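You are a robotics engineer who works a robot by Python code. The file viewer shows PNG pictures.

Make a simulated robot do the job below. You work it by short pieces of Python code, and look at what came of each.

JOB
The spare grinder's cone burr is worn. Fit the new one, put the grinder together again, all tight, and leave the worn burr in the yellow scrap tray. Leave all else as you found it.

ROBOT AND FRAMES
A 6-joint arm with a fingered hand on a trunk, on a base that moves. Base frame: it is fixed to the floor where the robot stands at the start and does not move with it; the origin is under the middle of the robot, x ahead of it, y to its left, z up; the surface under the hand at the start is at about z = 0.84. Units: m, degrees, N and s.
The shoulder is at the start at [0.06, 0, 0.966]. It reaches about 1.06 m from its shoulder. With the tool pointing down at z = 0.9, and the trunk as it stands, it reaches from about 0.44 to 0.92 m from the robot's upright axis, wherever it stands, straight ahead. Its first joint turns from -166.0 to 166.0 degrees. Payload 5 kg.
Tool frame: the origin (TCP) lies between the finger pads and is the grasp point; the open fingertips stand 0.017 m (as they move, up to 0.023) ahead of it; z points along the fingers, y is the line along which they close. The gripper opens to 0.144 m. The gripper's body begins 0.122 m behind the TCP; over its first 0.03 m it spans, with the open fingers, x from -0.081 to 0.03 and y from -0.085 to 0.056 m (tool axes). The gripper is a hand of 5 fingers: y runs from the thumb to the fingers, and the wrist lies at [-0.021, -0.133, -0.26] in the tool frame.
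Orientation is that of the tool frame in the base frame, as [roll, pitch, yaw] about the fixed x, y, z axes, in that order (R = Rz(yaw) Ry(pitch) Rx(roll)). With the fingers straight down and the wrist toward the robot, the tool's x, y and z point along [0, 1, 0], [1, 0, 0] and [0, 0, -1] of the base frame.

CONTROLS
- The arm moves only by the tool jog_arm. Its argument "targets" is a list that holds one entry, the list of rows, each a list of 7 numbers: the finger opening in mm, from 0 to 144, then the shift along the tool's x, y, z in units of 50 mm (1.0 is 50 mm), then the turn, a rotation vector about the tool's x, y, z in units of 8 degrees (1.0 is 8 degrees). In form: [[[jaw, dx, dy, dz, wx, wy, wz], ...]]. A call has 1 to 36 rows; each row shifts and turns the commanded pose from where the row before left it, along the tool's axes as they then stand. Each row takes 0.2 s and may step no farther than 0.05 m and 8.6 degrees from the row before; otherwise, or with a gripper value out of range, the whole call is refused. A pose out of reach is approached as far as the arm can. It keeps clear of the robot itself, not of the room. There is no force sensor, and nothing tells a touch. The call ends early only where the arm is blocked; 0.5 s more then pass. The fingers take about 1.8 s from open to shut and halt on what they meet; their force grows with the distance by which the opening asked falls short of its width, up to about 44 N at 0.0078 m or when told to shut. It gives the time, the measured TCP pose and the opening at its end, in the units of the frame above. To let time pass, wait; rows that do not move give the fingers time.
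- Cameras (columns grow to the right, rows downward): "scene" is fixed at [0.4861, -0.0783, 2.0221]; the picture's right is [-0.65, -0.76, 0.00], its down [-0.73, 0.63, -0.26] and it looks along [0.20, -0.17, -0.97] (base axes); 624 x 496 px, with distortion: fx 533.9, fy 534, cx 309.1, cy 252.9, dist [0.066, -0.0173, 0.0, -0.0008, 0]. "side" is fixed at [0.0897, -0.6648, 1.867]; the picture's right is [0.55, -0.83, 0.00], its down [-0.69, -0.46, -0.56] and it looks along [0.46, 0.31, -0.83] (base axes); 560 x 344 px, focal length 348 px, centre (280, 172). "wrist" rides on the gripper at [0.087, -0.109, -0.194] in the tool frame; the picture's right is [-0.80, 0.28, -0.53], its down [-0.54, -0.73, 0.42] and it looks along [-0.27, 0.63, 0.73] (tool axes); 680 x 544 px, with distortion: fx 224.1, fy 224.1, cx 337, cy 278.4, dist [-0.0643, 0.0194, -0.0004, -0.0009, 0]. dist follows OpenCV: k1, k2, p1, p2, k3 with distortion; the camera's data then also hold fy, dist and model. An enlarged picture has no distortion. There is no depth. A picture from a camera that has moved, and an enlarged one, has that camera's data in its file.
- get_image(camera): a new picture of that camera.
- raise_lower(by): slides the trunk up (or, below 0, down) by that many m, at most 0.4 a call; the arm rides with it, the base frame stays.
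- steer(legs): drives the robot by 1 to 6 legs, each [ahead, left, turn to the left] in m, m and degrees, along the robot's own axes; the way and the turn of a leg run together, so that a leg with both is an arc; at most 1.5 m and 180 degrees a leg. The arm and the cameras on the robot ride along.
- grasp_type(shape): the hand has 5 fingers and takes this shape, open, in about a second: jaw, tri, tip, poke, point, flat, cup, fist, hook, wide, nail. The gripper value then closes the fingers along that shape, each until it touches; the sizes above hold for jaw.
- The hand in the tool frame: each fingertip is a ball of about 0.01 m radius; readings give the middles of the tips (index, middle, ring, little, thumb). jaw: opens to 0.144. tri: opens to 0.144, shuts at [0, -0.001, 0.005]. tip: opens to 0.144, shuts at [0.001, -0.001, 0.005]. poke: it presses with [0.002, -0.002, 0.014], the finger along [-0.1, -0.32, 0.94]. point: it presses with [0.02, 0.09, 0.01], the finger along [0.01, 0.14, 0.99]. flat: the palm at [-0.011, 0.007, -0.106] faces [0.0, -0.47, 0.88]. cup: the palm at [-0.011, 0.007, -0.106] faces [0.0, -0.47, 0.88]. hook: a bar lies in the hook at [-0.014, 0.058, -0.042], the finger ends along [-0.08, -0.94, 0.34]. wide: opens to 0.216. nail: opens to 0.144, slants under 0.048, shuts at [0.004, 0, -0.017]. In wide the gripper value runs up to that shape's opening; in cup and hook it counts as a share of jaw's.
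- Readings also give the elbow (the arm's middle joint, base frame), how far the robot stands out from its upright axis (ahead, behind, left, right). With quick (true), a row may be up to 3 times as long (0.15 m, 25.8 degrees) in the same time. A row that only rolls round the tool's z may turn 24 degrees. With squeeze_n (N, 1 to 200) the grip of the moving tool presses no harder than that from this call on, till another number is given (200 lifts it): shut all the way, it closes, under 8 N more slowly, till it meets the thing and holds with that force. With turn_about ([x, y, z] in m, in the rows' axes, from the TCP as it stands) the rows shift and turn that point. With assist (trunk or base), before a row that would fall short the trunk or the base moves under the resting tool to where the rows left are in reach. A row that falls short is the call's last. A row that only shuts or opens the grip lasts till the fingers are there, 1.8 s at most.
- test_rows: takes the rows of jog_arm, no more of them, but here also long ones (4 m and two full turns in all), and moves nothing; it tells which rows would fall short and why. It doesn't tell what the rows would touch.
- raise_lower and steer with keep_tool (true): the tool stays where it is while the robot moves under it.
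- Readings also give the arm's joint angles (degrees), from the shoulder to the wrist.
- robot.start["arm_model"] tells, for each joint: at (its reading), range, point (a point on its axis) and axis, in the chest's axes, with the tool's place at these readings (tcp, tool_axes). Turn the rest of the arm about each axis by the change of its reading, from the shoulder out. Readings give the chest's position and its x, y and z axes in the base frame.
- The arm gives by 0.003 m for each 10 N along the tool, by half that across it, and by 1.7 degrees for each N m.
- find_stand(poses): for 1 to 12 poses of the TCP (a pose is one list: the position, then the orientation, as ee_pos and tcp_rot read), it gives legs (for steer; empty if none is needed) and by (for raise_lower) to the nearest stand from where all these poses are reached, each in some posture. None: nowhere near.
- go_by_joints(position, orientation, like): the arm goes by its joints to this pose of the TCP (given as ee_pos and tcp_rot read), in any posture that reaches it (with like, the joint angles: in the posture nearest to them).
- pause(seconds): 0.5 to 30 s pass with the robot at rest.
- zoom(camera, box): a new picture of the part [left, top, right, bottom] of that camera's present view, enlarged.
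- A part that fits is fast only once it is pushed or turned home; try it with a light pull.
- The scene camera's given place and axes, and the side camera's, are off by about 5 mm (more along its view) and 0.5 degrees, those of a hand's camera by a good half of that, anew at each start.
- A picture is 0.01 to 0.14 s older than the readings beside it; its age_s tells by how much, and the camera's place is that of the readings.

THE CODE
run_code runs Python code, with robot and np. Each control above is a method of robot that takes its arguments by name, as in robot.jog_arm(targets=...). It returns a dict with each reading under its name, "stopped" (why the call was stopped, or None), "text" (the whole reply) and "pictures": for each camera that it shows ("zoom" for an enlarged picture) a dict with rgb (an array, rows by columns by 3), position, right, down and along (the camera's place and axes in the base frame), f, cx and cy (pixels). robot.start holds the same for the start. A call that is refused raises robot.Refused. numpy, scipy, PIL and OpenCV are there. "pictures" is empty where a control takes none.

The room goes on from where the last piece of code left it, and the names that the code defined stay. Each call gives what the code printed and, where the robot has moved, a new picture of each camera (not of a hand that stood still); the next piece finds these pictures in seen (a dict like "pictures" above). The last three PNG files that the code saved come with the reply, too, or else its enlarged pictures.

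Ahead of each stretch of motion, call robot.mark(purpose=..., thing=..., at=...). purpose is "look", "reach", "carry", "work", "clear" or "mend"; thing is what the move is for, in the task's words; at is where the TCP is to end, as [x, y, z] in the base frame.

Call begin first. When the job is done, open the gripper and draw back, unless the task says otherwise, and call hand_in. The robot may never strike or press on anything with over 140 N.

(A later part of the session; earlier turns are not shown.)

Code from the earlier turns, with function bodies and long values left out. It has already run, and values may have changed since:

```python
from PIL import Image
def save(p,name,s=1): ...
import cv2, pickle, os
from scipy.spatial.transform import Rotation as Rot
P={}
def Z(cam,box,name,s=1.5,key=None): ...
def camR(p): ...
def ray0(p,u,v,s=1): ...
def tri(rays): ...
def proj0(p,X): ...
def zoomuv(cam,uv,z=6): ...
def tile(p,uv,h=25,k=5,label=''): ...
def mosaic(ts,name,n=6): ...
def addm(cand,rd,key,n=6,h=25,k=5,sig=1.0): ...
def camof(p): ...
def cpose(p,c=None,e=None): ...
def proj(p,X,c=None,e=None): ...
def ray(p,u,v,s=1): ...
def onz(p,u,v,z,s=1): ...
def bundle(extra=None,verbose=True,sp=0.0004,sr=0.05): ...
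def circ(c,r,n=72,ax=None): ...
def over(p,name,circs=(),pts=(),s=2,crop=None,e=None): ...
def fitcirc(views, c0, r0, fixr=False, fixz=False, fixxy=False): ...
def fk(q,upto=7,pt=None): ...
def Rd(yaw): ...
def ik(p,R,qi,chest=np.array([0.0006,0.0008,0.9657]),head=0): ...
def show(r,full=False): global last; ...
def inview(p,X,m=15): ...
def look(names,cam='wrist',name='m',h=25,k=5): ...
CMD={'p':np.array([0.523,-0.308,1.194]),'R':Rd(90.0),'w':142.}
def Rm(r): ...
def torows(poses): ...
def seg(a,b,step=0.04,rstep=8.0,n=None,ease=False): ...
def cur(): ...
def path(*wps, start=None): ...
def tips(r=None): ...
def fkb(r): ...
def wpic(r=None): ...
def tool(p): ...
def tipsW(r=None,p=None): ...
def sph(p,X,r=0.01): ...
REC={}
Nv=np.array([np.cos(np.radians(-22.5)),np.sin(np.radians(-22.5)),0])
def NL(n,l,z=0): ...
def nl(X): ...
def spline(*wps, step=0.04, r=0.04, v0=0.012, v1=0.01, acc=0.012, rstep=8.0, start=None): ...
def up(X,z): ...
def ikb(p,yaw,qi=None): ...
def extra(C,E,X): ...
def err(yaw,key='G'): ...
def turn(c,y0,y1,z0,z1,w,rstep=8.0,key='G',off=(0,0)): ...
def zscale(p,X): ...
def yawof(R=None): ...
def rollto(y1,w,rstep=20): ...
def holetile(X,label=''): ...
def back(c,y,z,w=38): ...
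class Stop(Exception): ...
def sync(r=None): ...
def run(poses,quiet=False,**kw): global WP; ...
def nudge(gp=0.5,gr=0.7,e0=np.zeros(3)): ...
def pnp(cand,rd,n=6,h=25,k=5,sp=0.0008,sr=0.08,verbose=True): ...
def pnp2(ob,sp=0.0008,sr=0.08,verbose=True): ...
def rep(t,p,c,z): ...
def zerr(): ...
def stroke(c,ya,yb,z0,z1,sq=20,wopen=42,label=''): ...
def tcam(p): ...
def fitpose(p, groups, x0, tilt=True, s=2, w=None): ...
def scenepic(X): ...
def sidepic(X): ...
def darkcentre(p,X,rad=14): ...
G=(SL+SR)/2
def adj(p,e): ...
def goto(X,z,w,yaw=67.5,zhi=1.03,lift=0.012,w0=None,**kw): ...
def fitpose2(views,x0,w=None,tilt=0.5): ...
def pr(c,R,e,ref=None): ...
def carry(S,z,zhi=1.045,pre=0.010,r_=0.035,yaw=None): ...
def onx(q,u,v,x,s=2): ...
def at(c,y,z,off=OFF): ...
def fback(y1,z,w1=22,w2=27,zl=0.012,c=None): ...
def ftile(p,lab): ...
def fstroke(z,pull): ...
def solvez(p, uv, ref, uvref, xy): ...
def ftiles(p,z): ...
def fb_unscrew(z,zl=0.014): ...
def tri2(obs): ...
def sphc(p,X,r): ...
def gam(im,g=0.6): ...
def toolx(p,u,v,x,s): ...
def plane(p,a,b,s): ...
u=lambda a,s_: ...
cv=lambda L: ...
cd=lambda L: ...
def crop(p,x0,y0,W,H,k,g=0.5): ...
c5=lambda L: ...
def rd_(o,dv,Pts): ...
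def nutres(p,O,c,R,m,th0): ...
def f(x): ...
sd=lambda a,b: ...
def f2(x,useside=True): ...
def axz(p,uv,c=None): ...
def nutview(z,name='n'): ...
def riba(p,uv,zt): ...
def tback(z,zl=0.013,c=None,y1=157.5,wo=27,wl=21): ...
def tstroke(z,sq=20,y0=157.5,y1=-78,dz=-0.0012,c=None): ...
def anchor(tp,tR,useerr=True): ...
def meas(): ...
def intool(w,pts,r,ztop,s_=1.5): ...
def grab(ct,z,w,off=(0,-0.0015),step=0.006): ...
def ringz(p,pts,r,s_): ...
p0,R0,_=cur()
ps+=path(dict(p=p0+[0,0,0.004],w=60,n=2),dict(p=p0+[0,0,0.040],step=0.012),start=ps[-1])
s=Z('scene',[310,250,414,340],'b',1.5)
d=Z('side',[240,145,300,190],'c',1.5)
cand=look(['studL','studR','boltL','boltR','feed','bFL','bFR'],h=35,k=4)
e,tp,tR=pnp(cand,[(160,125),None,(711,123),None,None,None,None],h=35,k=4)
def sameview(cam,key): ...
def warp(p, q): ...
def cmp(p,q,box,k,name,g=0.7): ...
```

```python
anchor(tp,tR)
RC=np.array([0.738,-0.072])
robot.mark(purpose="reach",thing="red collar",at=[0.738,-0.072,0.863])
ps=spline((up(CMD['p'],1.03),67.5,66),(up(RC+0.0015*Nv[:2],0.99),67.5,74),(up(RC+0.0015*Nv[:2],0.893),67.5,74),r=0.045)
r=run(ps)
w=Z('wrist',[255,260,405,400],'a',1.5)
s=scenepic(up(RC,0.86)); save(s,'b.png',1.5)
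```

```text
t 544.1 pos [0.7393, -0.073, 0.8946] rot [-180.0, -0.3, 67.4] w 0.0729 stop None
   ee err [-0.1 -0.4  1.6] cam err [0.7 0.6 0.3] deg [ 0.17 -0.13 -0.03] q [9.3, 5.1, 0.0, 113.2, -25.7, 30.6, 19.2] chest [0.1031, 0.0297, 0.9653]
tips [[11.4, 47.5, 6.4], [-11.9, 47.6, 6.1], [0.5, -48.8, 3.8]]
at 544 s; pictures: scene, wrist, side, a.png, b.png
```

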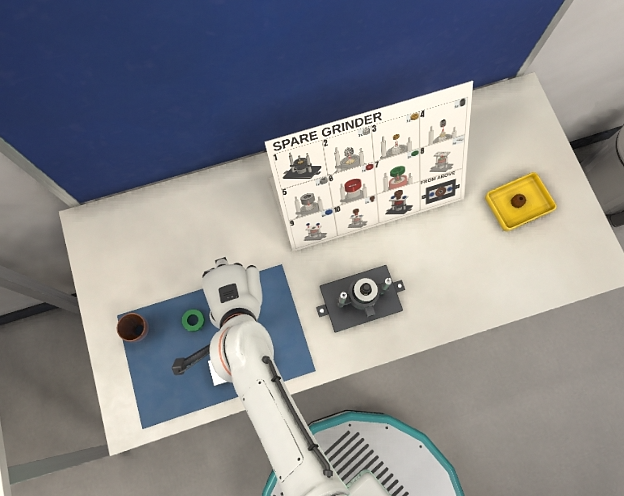

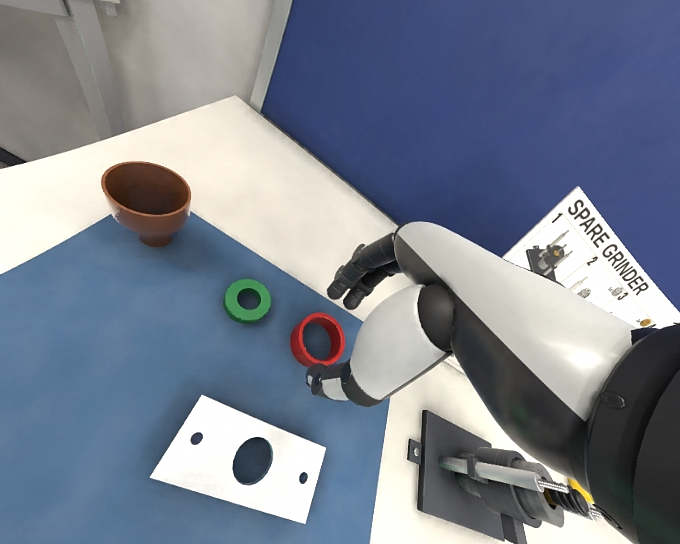

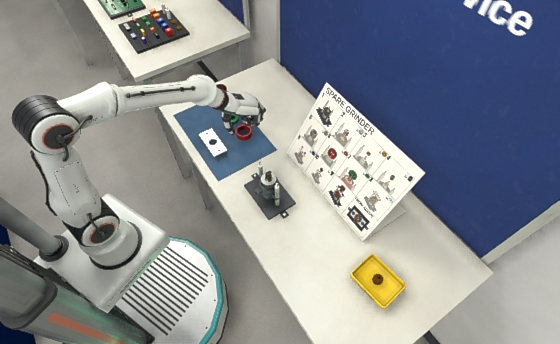

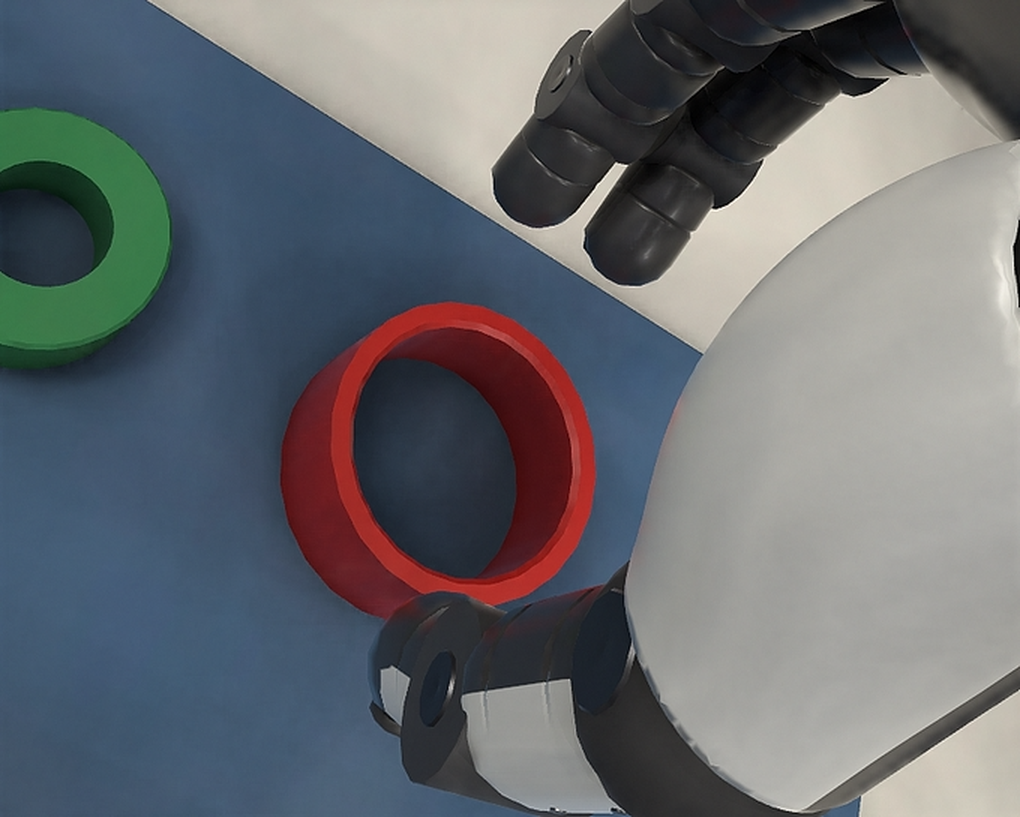

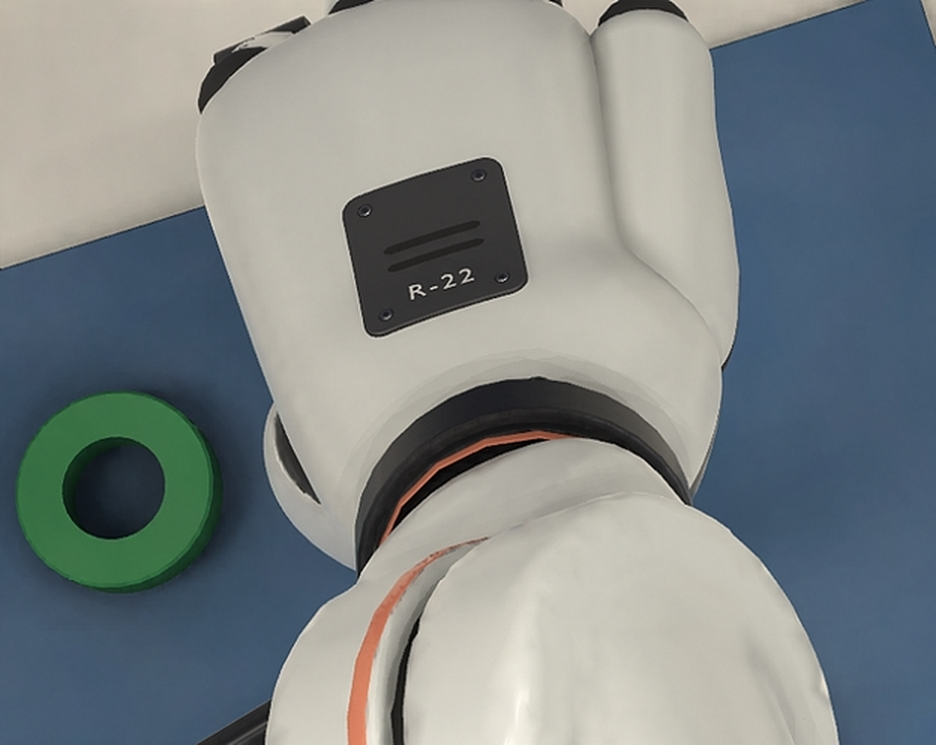

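```python
pts=[(450,302),(510,318),(565,372),(594,445),(590,497),(560,563),(345,375),(333,440),(350,520),(400,580)]
ct=intool(w,pts,0.0296,0.8643)
c,r_,res=fitcirc([(tcam(w),pts,1.5)],np.array([0,0,-0.03]),0.0296,fixr=True); print(c*1000,res, meas()[0])
s=Z('scene',[310,250,414,340],None,1.5,key='s10'); d=Z('side',[240,145,300,190],None,1.5,key='d10')
cmp(P['s5'],s,[230,130,430,340],3,'b')
print(REC['red']['pic']['rgb'].shape); save(REC['red']['pic'],'c.png',1.5)
```

```text
in tool [-1.72 -1.31 29.65] r 29.61 res 0.46
[ -1.6713   1.3575 -29.5366] 0.45542314364460657 [ 0.7397 -0.0725  0.8939]
(545, 680, 3)
at 544 s; pictures: b.png, c.png
```

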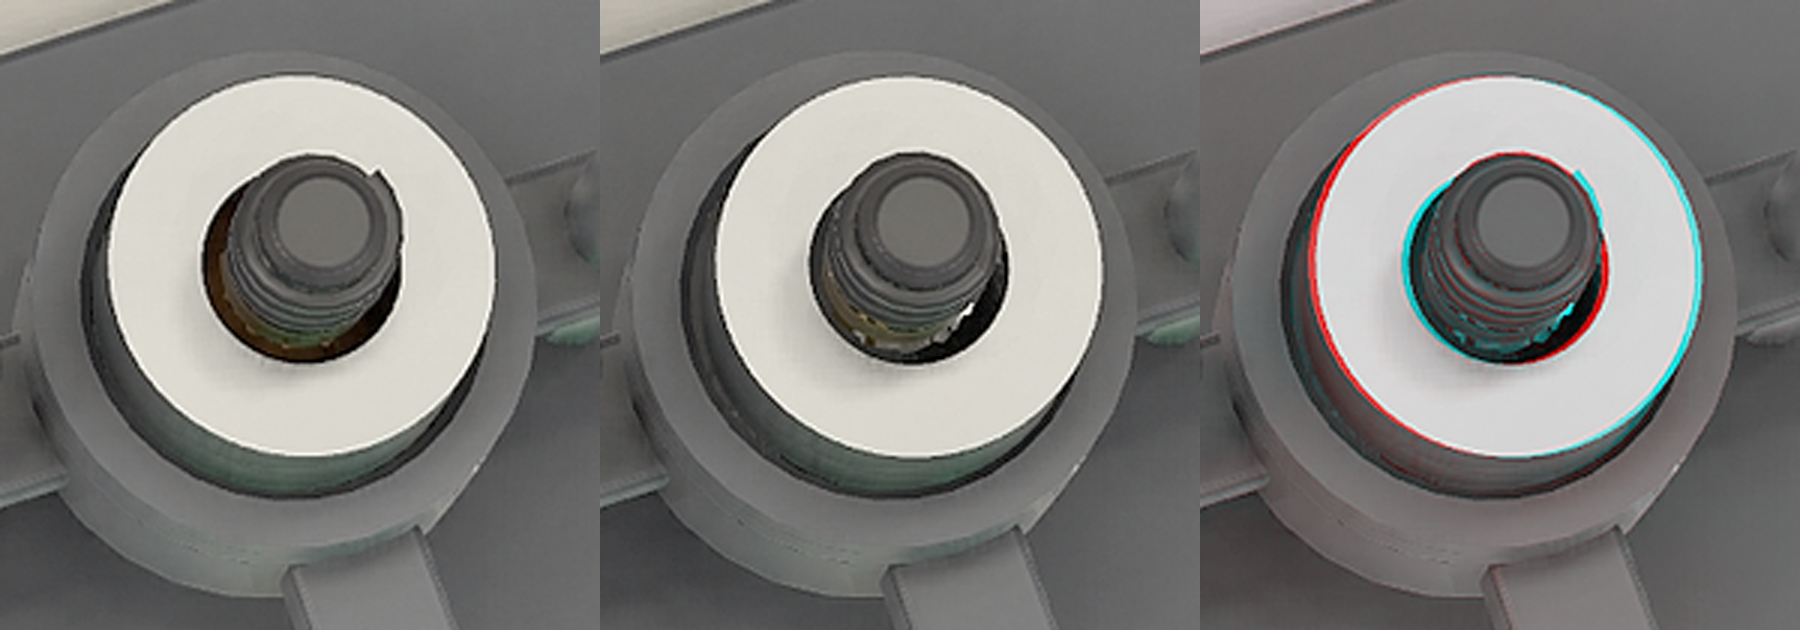

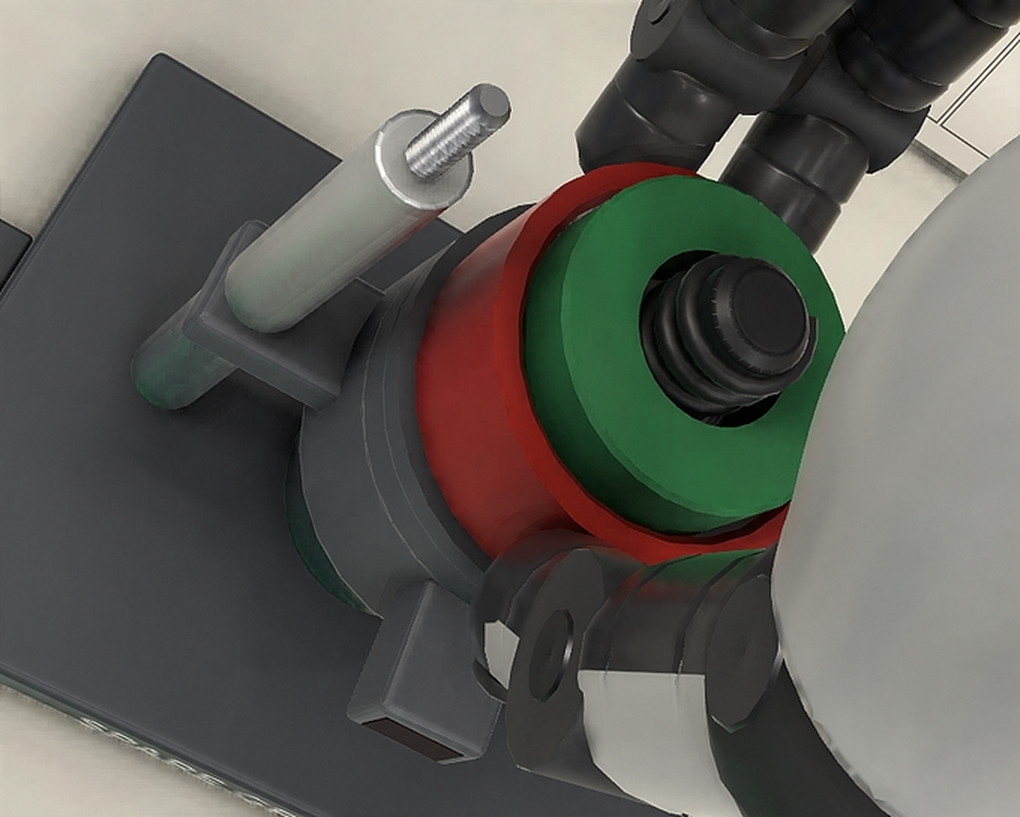

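```python
r=grab(ct,0.863,74,step=0.009)
w=Z('wrist',[255,260,405,400],'a',1.5)
```

```text
t 545.8 pos [0.7385, -0.0744, 0.8635] rot [-180.0, -0.3, 67.4] w 0.0729 stop None
   ee err [-0.4 -0.2  1.4] cam err [1.1 0.8 2.5] deg [ 0.11 -0.16 -0.05] q [9.4, 7.1, 0.0, 115.4, -27.3, 26.0, 23.4] chest [0.1031, 0.0297, 0.9653]
tips [[11.4, 47.5, 6.4], [-11.9, 47.6, 6.1], [0.5, -48.8, 3.8]]
at 546 s; pictures: scene, wrist, side, a.png
```

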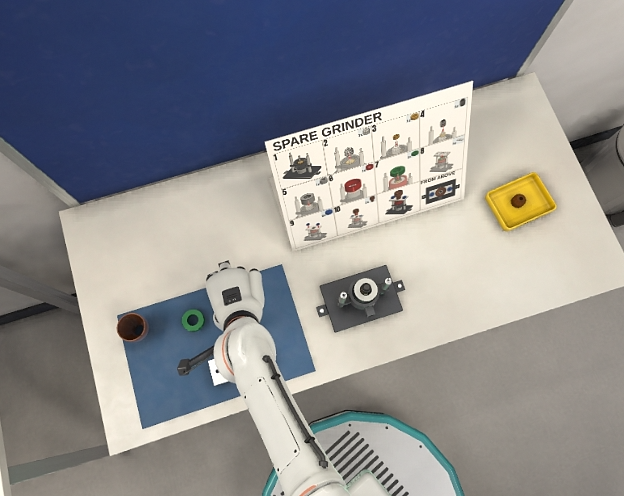

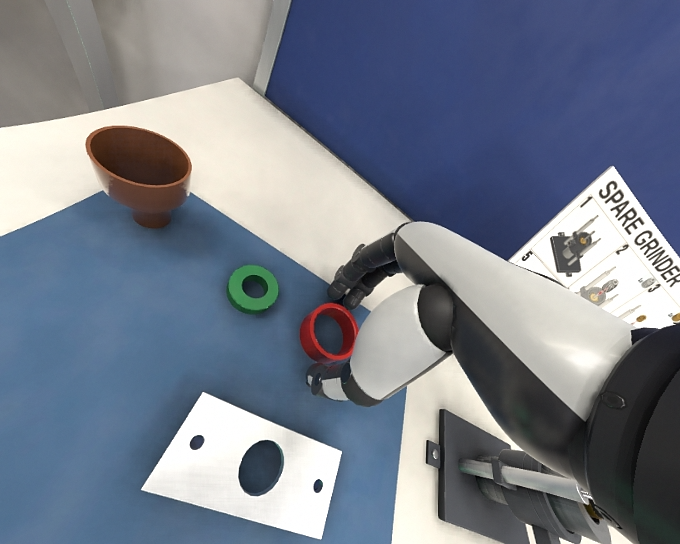

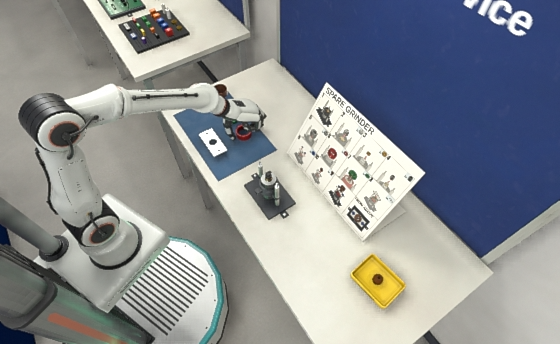

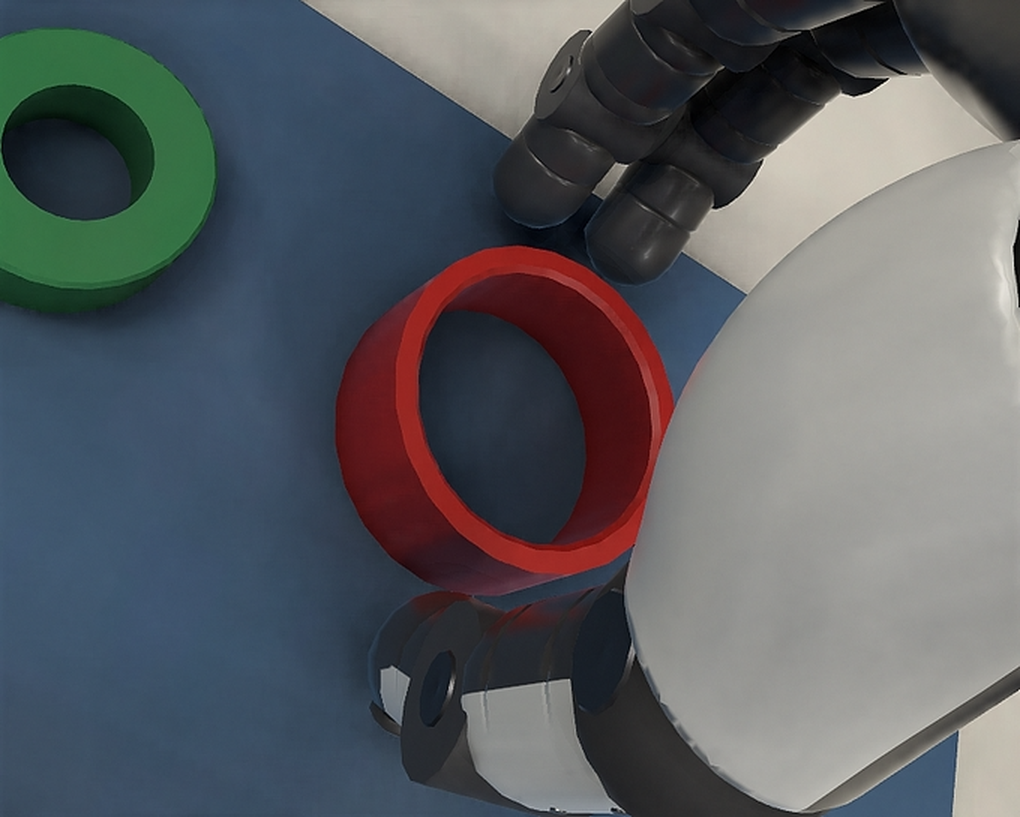

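```python
r=run(path(dict(w=0,n=1)),squeeze_n=12)
w=Z('wrist',[255,260,405,400],'a',1.5)
```

```text
t 547.1 pos [0.7385, -0.0744, 0.8635] rot [-180.0, -0.3, 67.4] w 0.0513 stop None
   ee err [-0.4 -0.2  1.4] cam err [1.  0.8 2.6] deg [ 0.12 -0.16 -0.06] q [9.4, 7.1, 0.0, 115.4, -27.3, 26.0, 23.4] chest [0.1031, 0.0297, 0.9652]
tips [[11.7, 33.9, 6.4], [-12.2, 33.2, 5.4], [-0.3, -39.5, 3.9]]
at 547 s; pictures: scene, wrist, side, a.png
```

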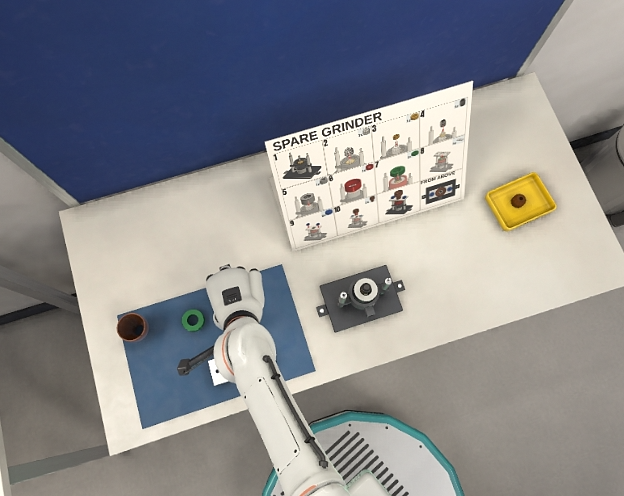

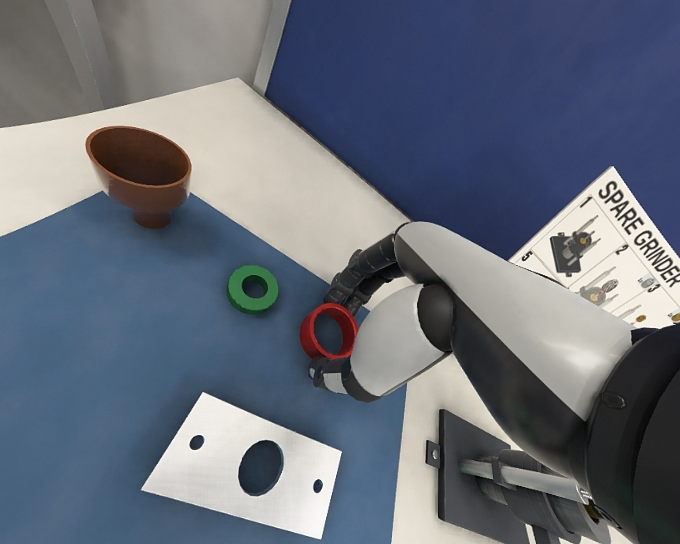

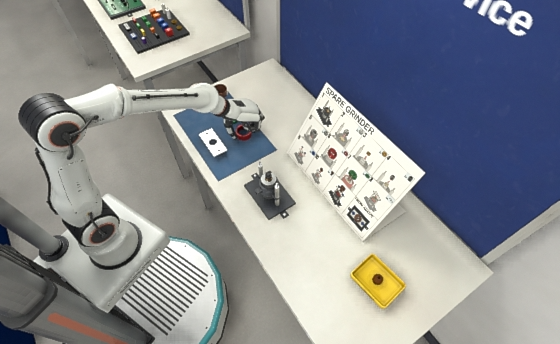

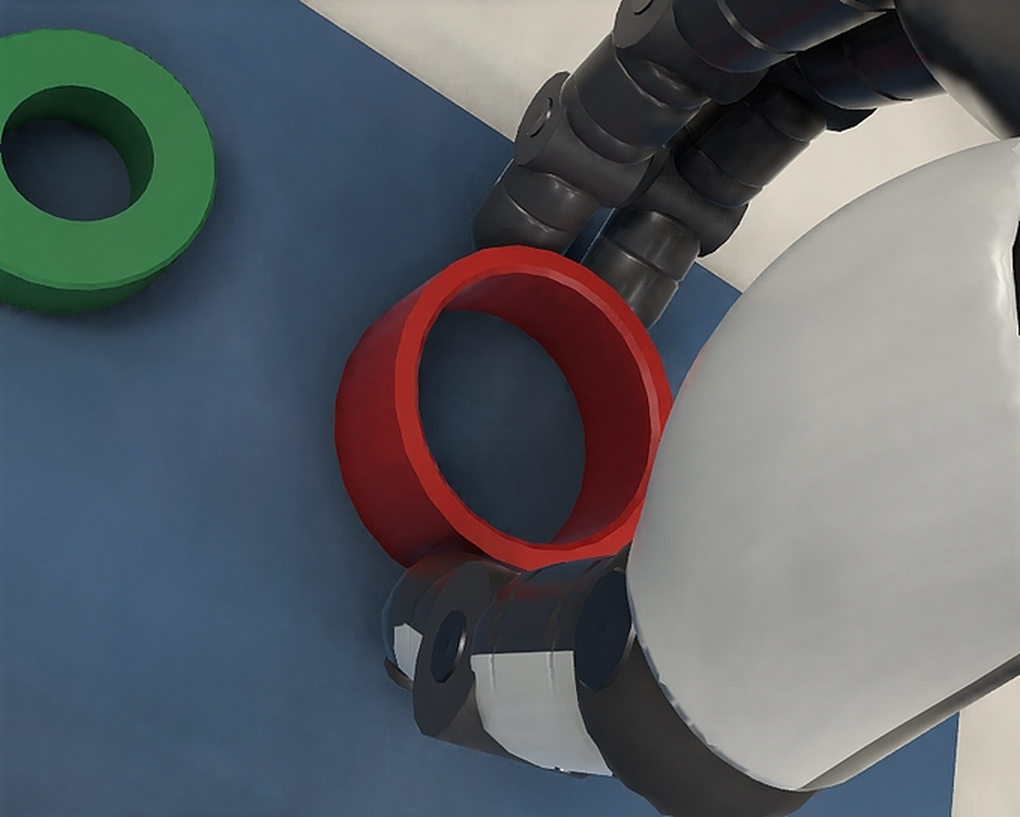

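```python
pts=[(510,246),(560,256),(625,300),(665,375),(418,290),(398,370),(410,455),(450,523),(510,563)]
ct=intool(w,pts,0.0296,0.8643); P['red_hold0']=w
robot.mark(purpose="carry",thing="red collar",at=[0.5728,-0.3038,0.945])
T=G[:2]+np.array([-0.0003,-0.0003])-(Rd(67.5)@[ct[0],ct[1],0])[:2]
ps=spline((up(CMD['p'],1.00),),(up(T,1.05),),(up(T,0.973),),r=0.04)
# keep the collar's lower edge above the studs on the way in
for p_,_,_ in ps: print(np.round(p_,4),round(np.linalg.norm(p_[:2]-T),4))
```

```text
in tool [ 0.1  -0.61 -0.23] r 29.68 res 0.84
[ 0.7389 -0.0742  0.8796] 0.2836
[ 0.7389 -0.0742  0.9083] 0.2836
[ 0.7389 -0.0742  0.9462] 0.2836
[ 0.7359 -0.0783  0.9844] 0.2785
[ 0.718  -0.103   1.0062] 0.248
[ 0.6956 -0.1339  1.013 ] 0.2098
[ 0.673  -0.1648  1.0198] 0.1716
[ 0.6505 -0.1958  1.0265] 0.1333
[ 0.628  -0.2268  1.0332] 0.095
[ 0.6055 -0.2577  1.04  ] 0.0567
[ 0.5832 -0.2885  1.043 ] 0.0187
[ 0.5722 -0.3035  1.0147] 0.0001
[ 0.5722 -0.3036  0.9882] 0.0
[ 0.5722 -0.3036  0.973 ] 0.0
at 547 s; pictures: none, as the robot has not moved
```

```python
r=run(ps)
w=Z('wrist',[255,260,405,400],'a',1.5)
d=Z('side',[240,145,300,190],'b',1.5)
cand=look(['studL','boltL','feed','bFL','bFR','mFR'],h=35,k=4)
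```

```text
t 550.3 pos [0.5714, -0.3037, 0.9737] rot [-180.0, -0.4, 67.4] w 0.0487 stop None
   ee err [-0.8 -0.1  0.7] cam err [ 0.1  0.3 -1.3] deg [ 0.17 -0.16 -0.05] q [47.6, -5.0, 0.0, 112.7, 11.2, 47.0, -50.8] chest [0.1026, 0.0292, 0.9653]
tips [[12.7, 32.9, 5.3], [-12.2, 33.2, 5.4], [-0.5, -39.1, 4.4]]
at 550 s; pictures: scene, wrist, side, a.png, b.png, m.png
```

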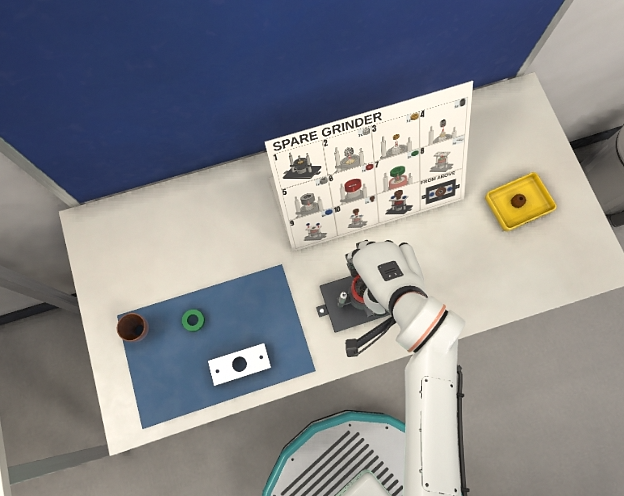

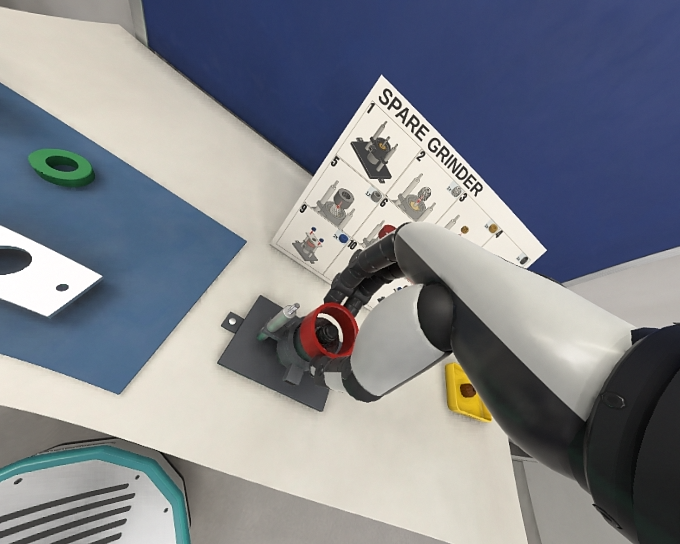

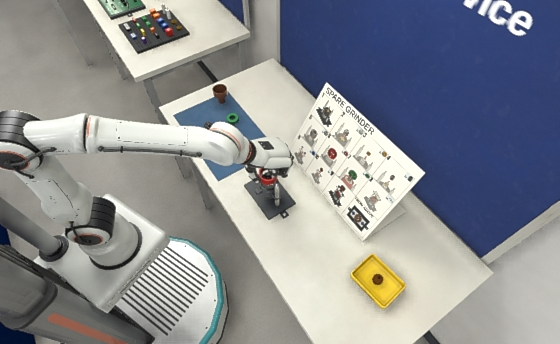

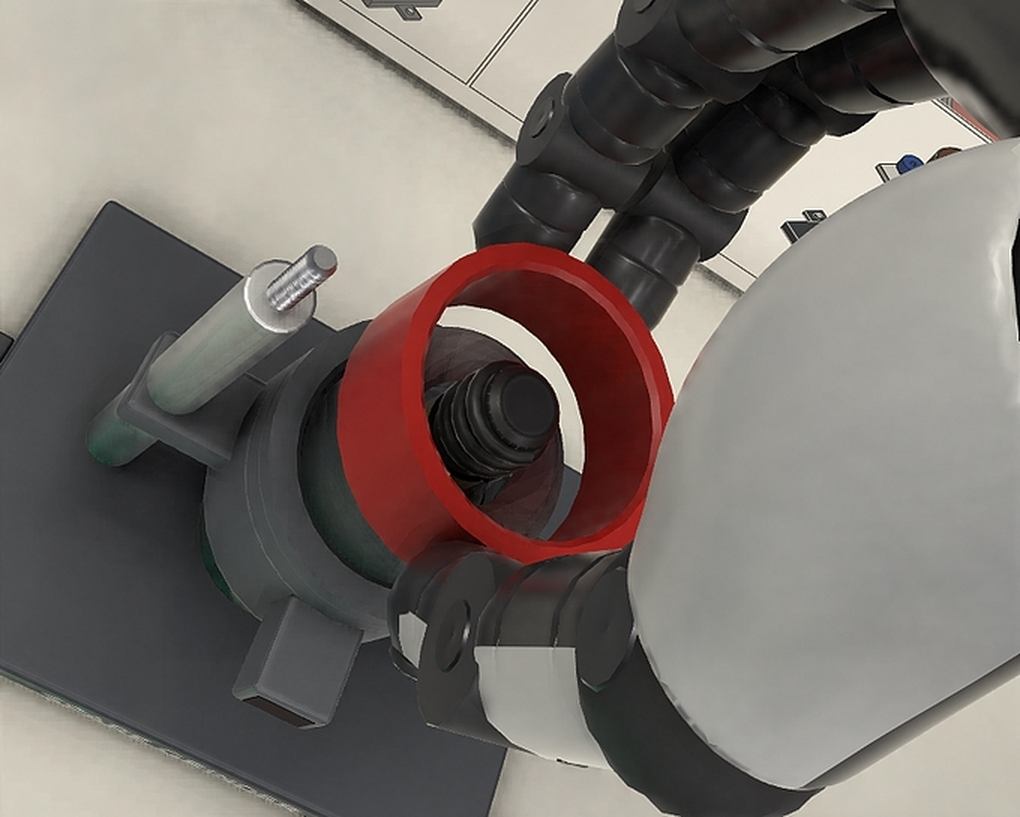

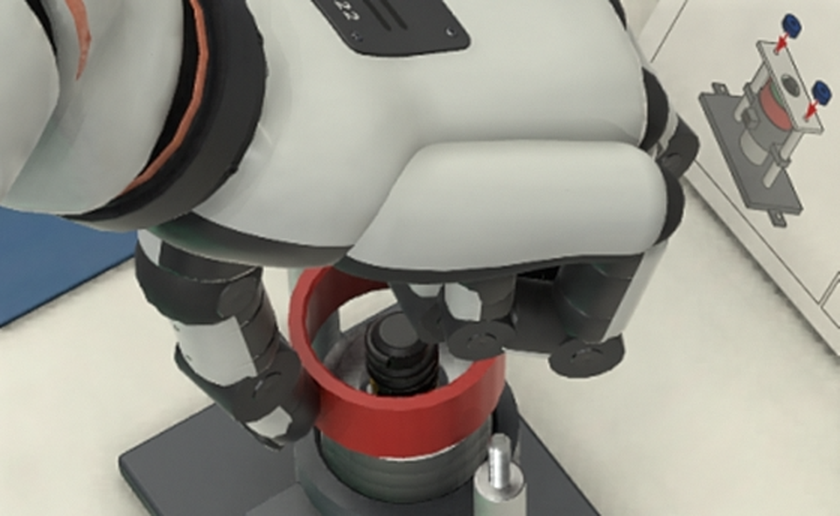

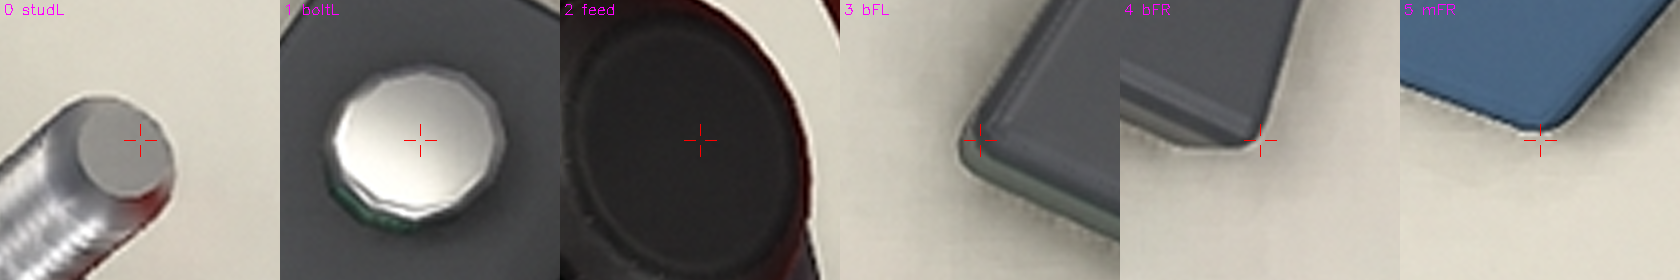

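```python
e,tp,tR=pnp(cand,[(122,150),(416,141),(684,145),None,None,None],h=35,k=4)
wa=adj(w,e)
top=[(510,243),(560,252),(625,297),(665,372),(425,285),(402,365),(413,450),(455,520),(512,558)]
bot=[(345,372),(337,425),(346,480),(372,527),(400,558)]
stop=[(289,320),(297,283),(297,360),(330,392),(380,409),(430,408),(470,392),(498,362)]
sbot=[(330,437),(365,455),(400,459),(440,453),(475,433)]
c,Rc,res=fitpose2([(wa,1.5,[(0.0296,0,top),(0.0296,-0.024,bot)]),(d,1.5,[(0.0296,0,stop),(0.0296,-0.024,sbot)])],up(G,0.974))
cb=c+Rc@[0,0,-0.024]
print(c,Rc[:,2],res,'bottom',cb,(cb[:2]-G[:2])*1000)
c,Rc,res=fitpose2([(wa,1.5,[(0.0296,0,top),(0.0296,-0.024,bot)])],up(G,0.974))
cb=c+Rc@[0,0,-0.024]
print(c,Rc[:,2],res,'bottom',cb,(cb[:2]-G[:2])*1000)
over(wa,'a',circs=[(c,0.0296,Rc[:,2]),(cb,0.0296,Rc[:,2]),(up(G+[-0.00055,-0.00065],0.9421),0.024)],s=1.5)
```

```text
pnp res 0.84 e [ 0.08 -0.25  1.23] [0.02 0.04 0.01] tool [ 0.5722 -0.3035  0.9729] err [ 0.07  0.1  -0.12] [ 0.18 -0.13 -0.04]
[ 0.5715 -0.3028  0.9746] [ 0.0021 -0.0295  0.9996] 0.8003423041599774 bottom [ 0.5714 -0.3021  0.9507] [-0.511   0.8436]
[ 0.5714 -0.3023  0.9757] [ 0.0135 -0.0309  0.9994] 0.41578298358237864 bottom [ 0.5711 -0.3015  0.9517] [-0.8763  1.4387]
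Traceback (most recent call last):
  File "code183", line 13, in <module>
    over(wa,'a',circs=[(c,0.0296,Rc[:,2]),(cb,0.0296,Rc[:,2]),(up(G+[-0.00055,-0.00065],0.9421),0.024)],s=1.5)
                                                                  ~^~~~~~~~~~~~~~~~~~~~
ValueError: operands could not be broadcast together with shapes (3,) (2,)
at 550 s; pictures: none, as the robot has not moved
```

```python
robot.mark(purpose="work",thing="red collar",at=[0.5723,-0.3044,0.9435])
p0,R0,_=cur(); R1=Rot.from_rotvec([-0.028,-0.005,0]).as_matrix()@R0
p1=p0+[0.0001,-0.0009,-0.003]
ps=path(dict(p=p1,R=R1,n=2),dict(p=up(p1,0.960),step=0.003),dict(p=up(p1,0.947),step=0.005),dict(p=up(p1,0.9428),step=0.002))
r=run(ps)
w=Z('wrist',[255,260,405,400],'a',1.5)
d=Z('side',[240,145,300,190],'b',1.5)
cand=look(['studL','boltL','feed'],h=35,k=4)
```

```text
t 552.9 pos [0.5727, -0.3047, 0.9448] rot [179.1, 0.9, 67.4] w 0.0482 stop None
   ee err [ 0.4 -0.2  2. ] cam err [-0.7  1.3  1.6] deg [ 0.25 -0.33 -0.19] q [47.3, -4.7, 0.0, 117.0, 15.0, 40.4, -52.1] chest [0.1026, 0.0292, 0.9652]
tips [[12.8, 32.6, 5.6], [-12.2, 33.2, 5.4], [-1.1, -38.8, 3.9]]
at 553 s; pictures: scene, wrist, side, a.png, b.png, m.png
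```

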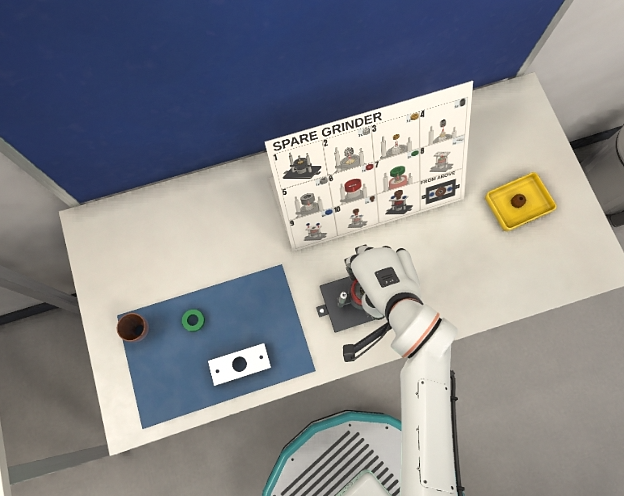

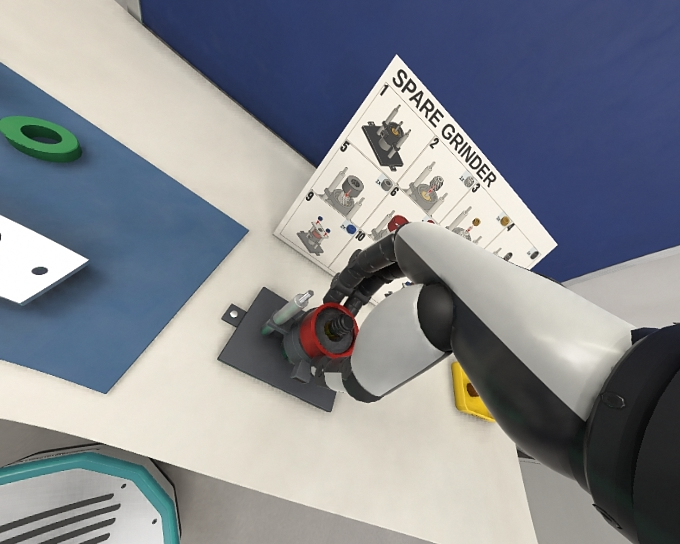

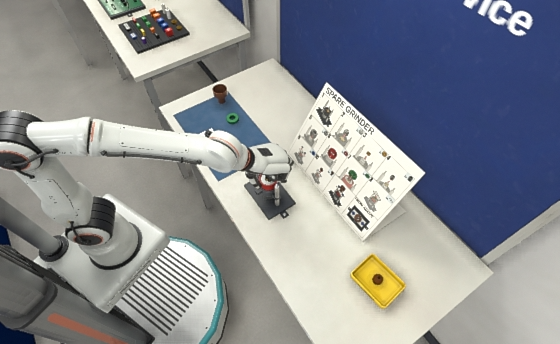

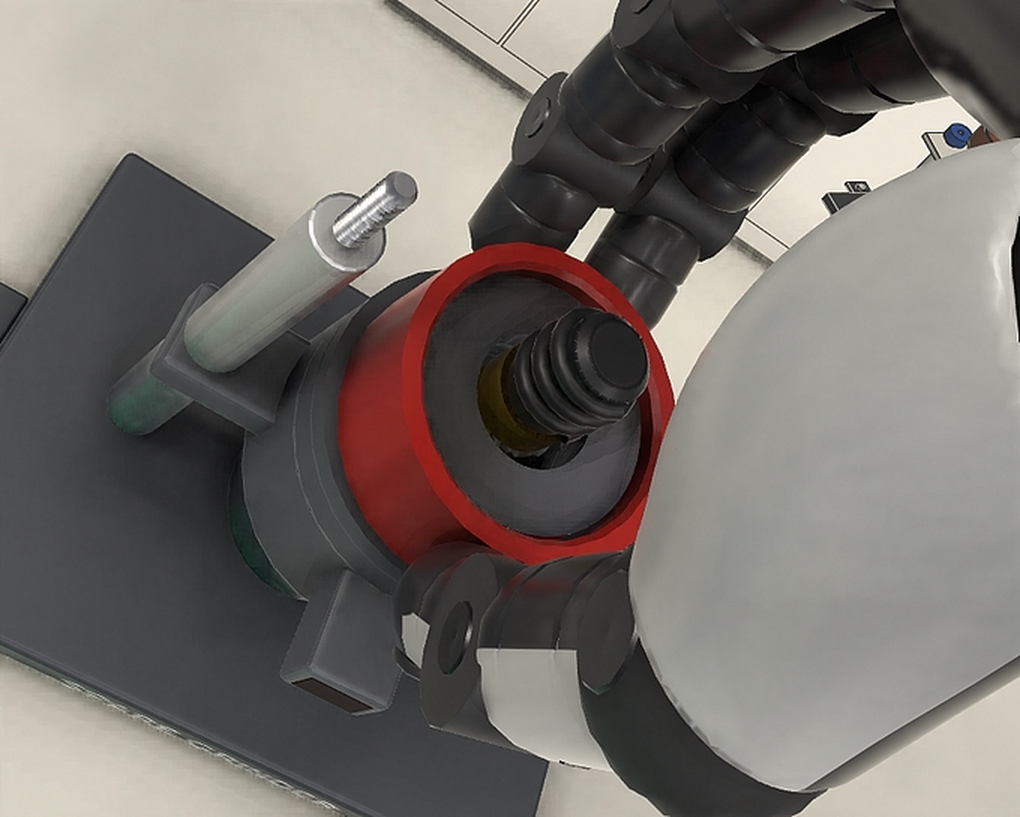

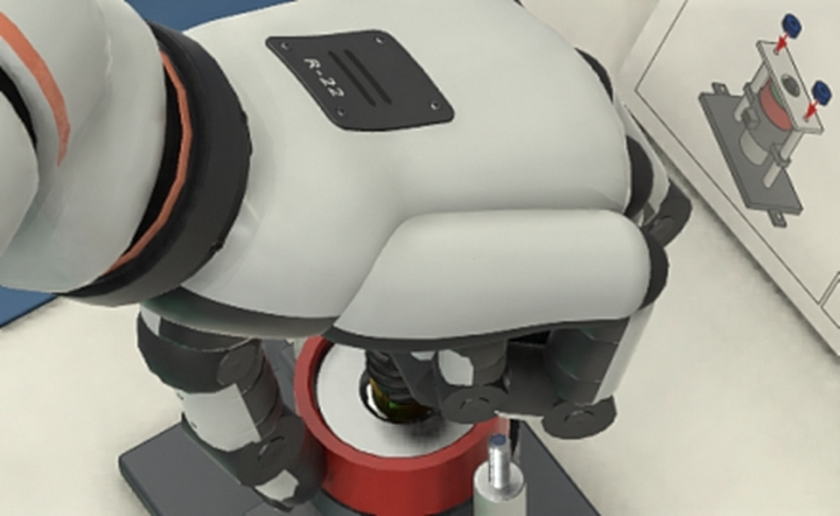

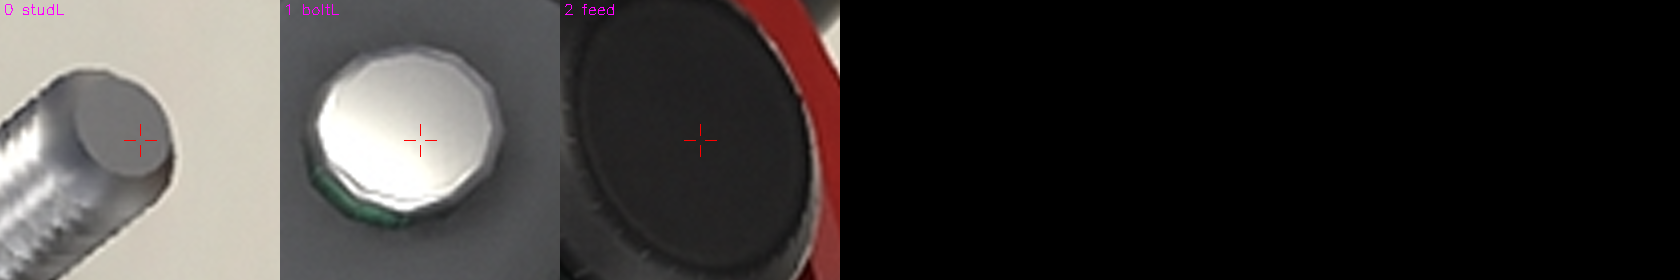

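```python
e,tp,tR=pnp(cand,[(122,126),(407,126),(691,122)],h=35,k=4)
wa=adj(w,e)
top=[(510,243),(560,251),(625,297),(665,372),(425,285),(403,365),(414,450),(455,520),(512,560)]
bot=[(345,372),(338,425),(347,480),(372,527),(400,559)]
stop=[(295,372),(303,343),(303,410),(335,447),(380,467),(430,468),(470,452)]
c,Rc,res=fitpose2([(wa,1.5,[(0.0296,0,top),(0.0296,-0.024,bot)]),(d,1.5,[(0.0296,0,stop)])],up(G,0.946))
cb=c+Rc@[0,0,-0.024]
print(c,Rc[:,2],res,'bottom',cb,(cb[:2]-G[:2])*1000)
save(P['d4'],'a.png',1.5); save(P['s4'],'b.png',1.5)
```

```text
pnp res 1.12 e [-0.3  -0.69 -0.17] [-0.    0.04 -0.04] tool [ 0.5711 -0.3039  0.9442] err [-1.21  0.56  1.38] [ 0.25 -0.29 -0.22]
[ 0.5708 -0.3032  0.946 ] [ 0.0099 -0.0096  0.9999] 1.020407278356769 bottom [ 0.5706 -0.303   0.922 ] [-1.3705 -0.0298]
at 553 s; pictures: a.png, b.png
```

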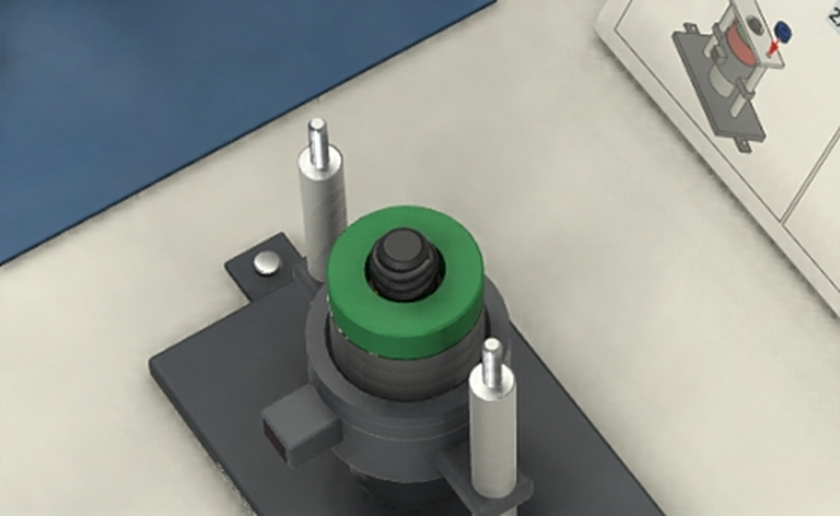

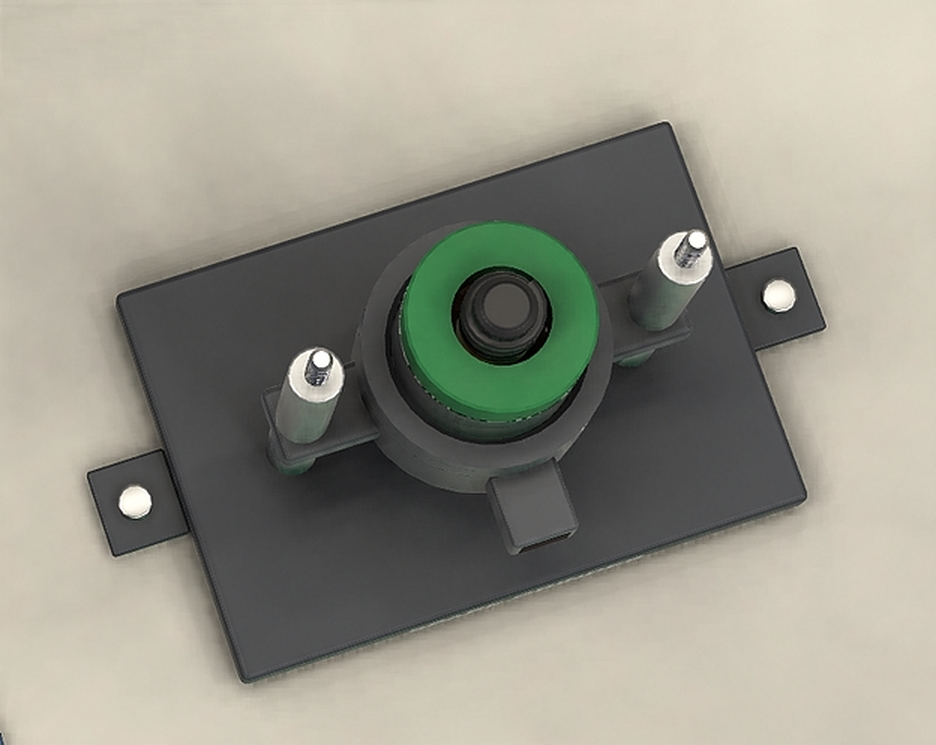

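```python
cmp(P['d3'],d,[180,195,360,344],3,'a')
s=Z('scene',[310,250,414,340],None,1.5)
cmp(P['s3'],s,[230,130,350,340],4,'b')
```

```text
at 553 s; pictures: a.png, b.png
```

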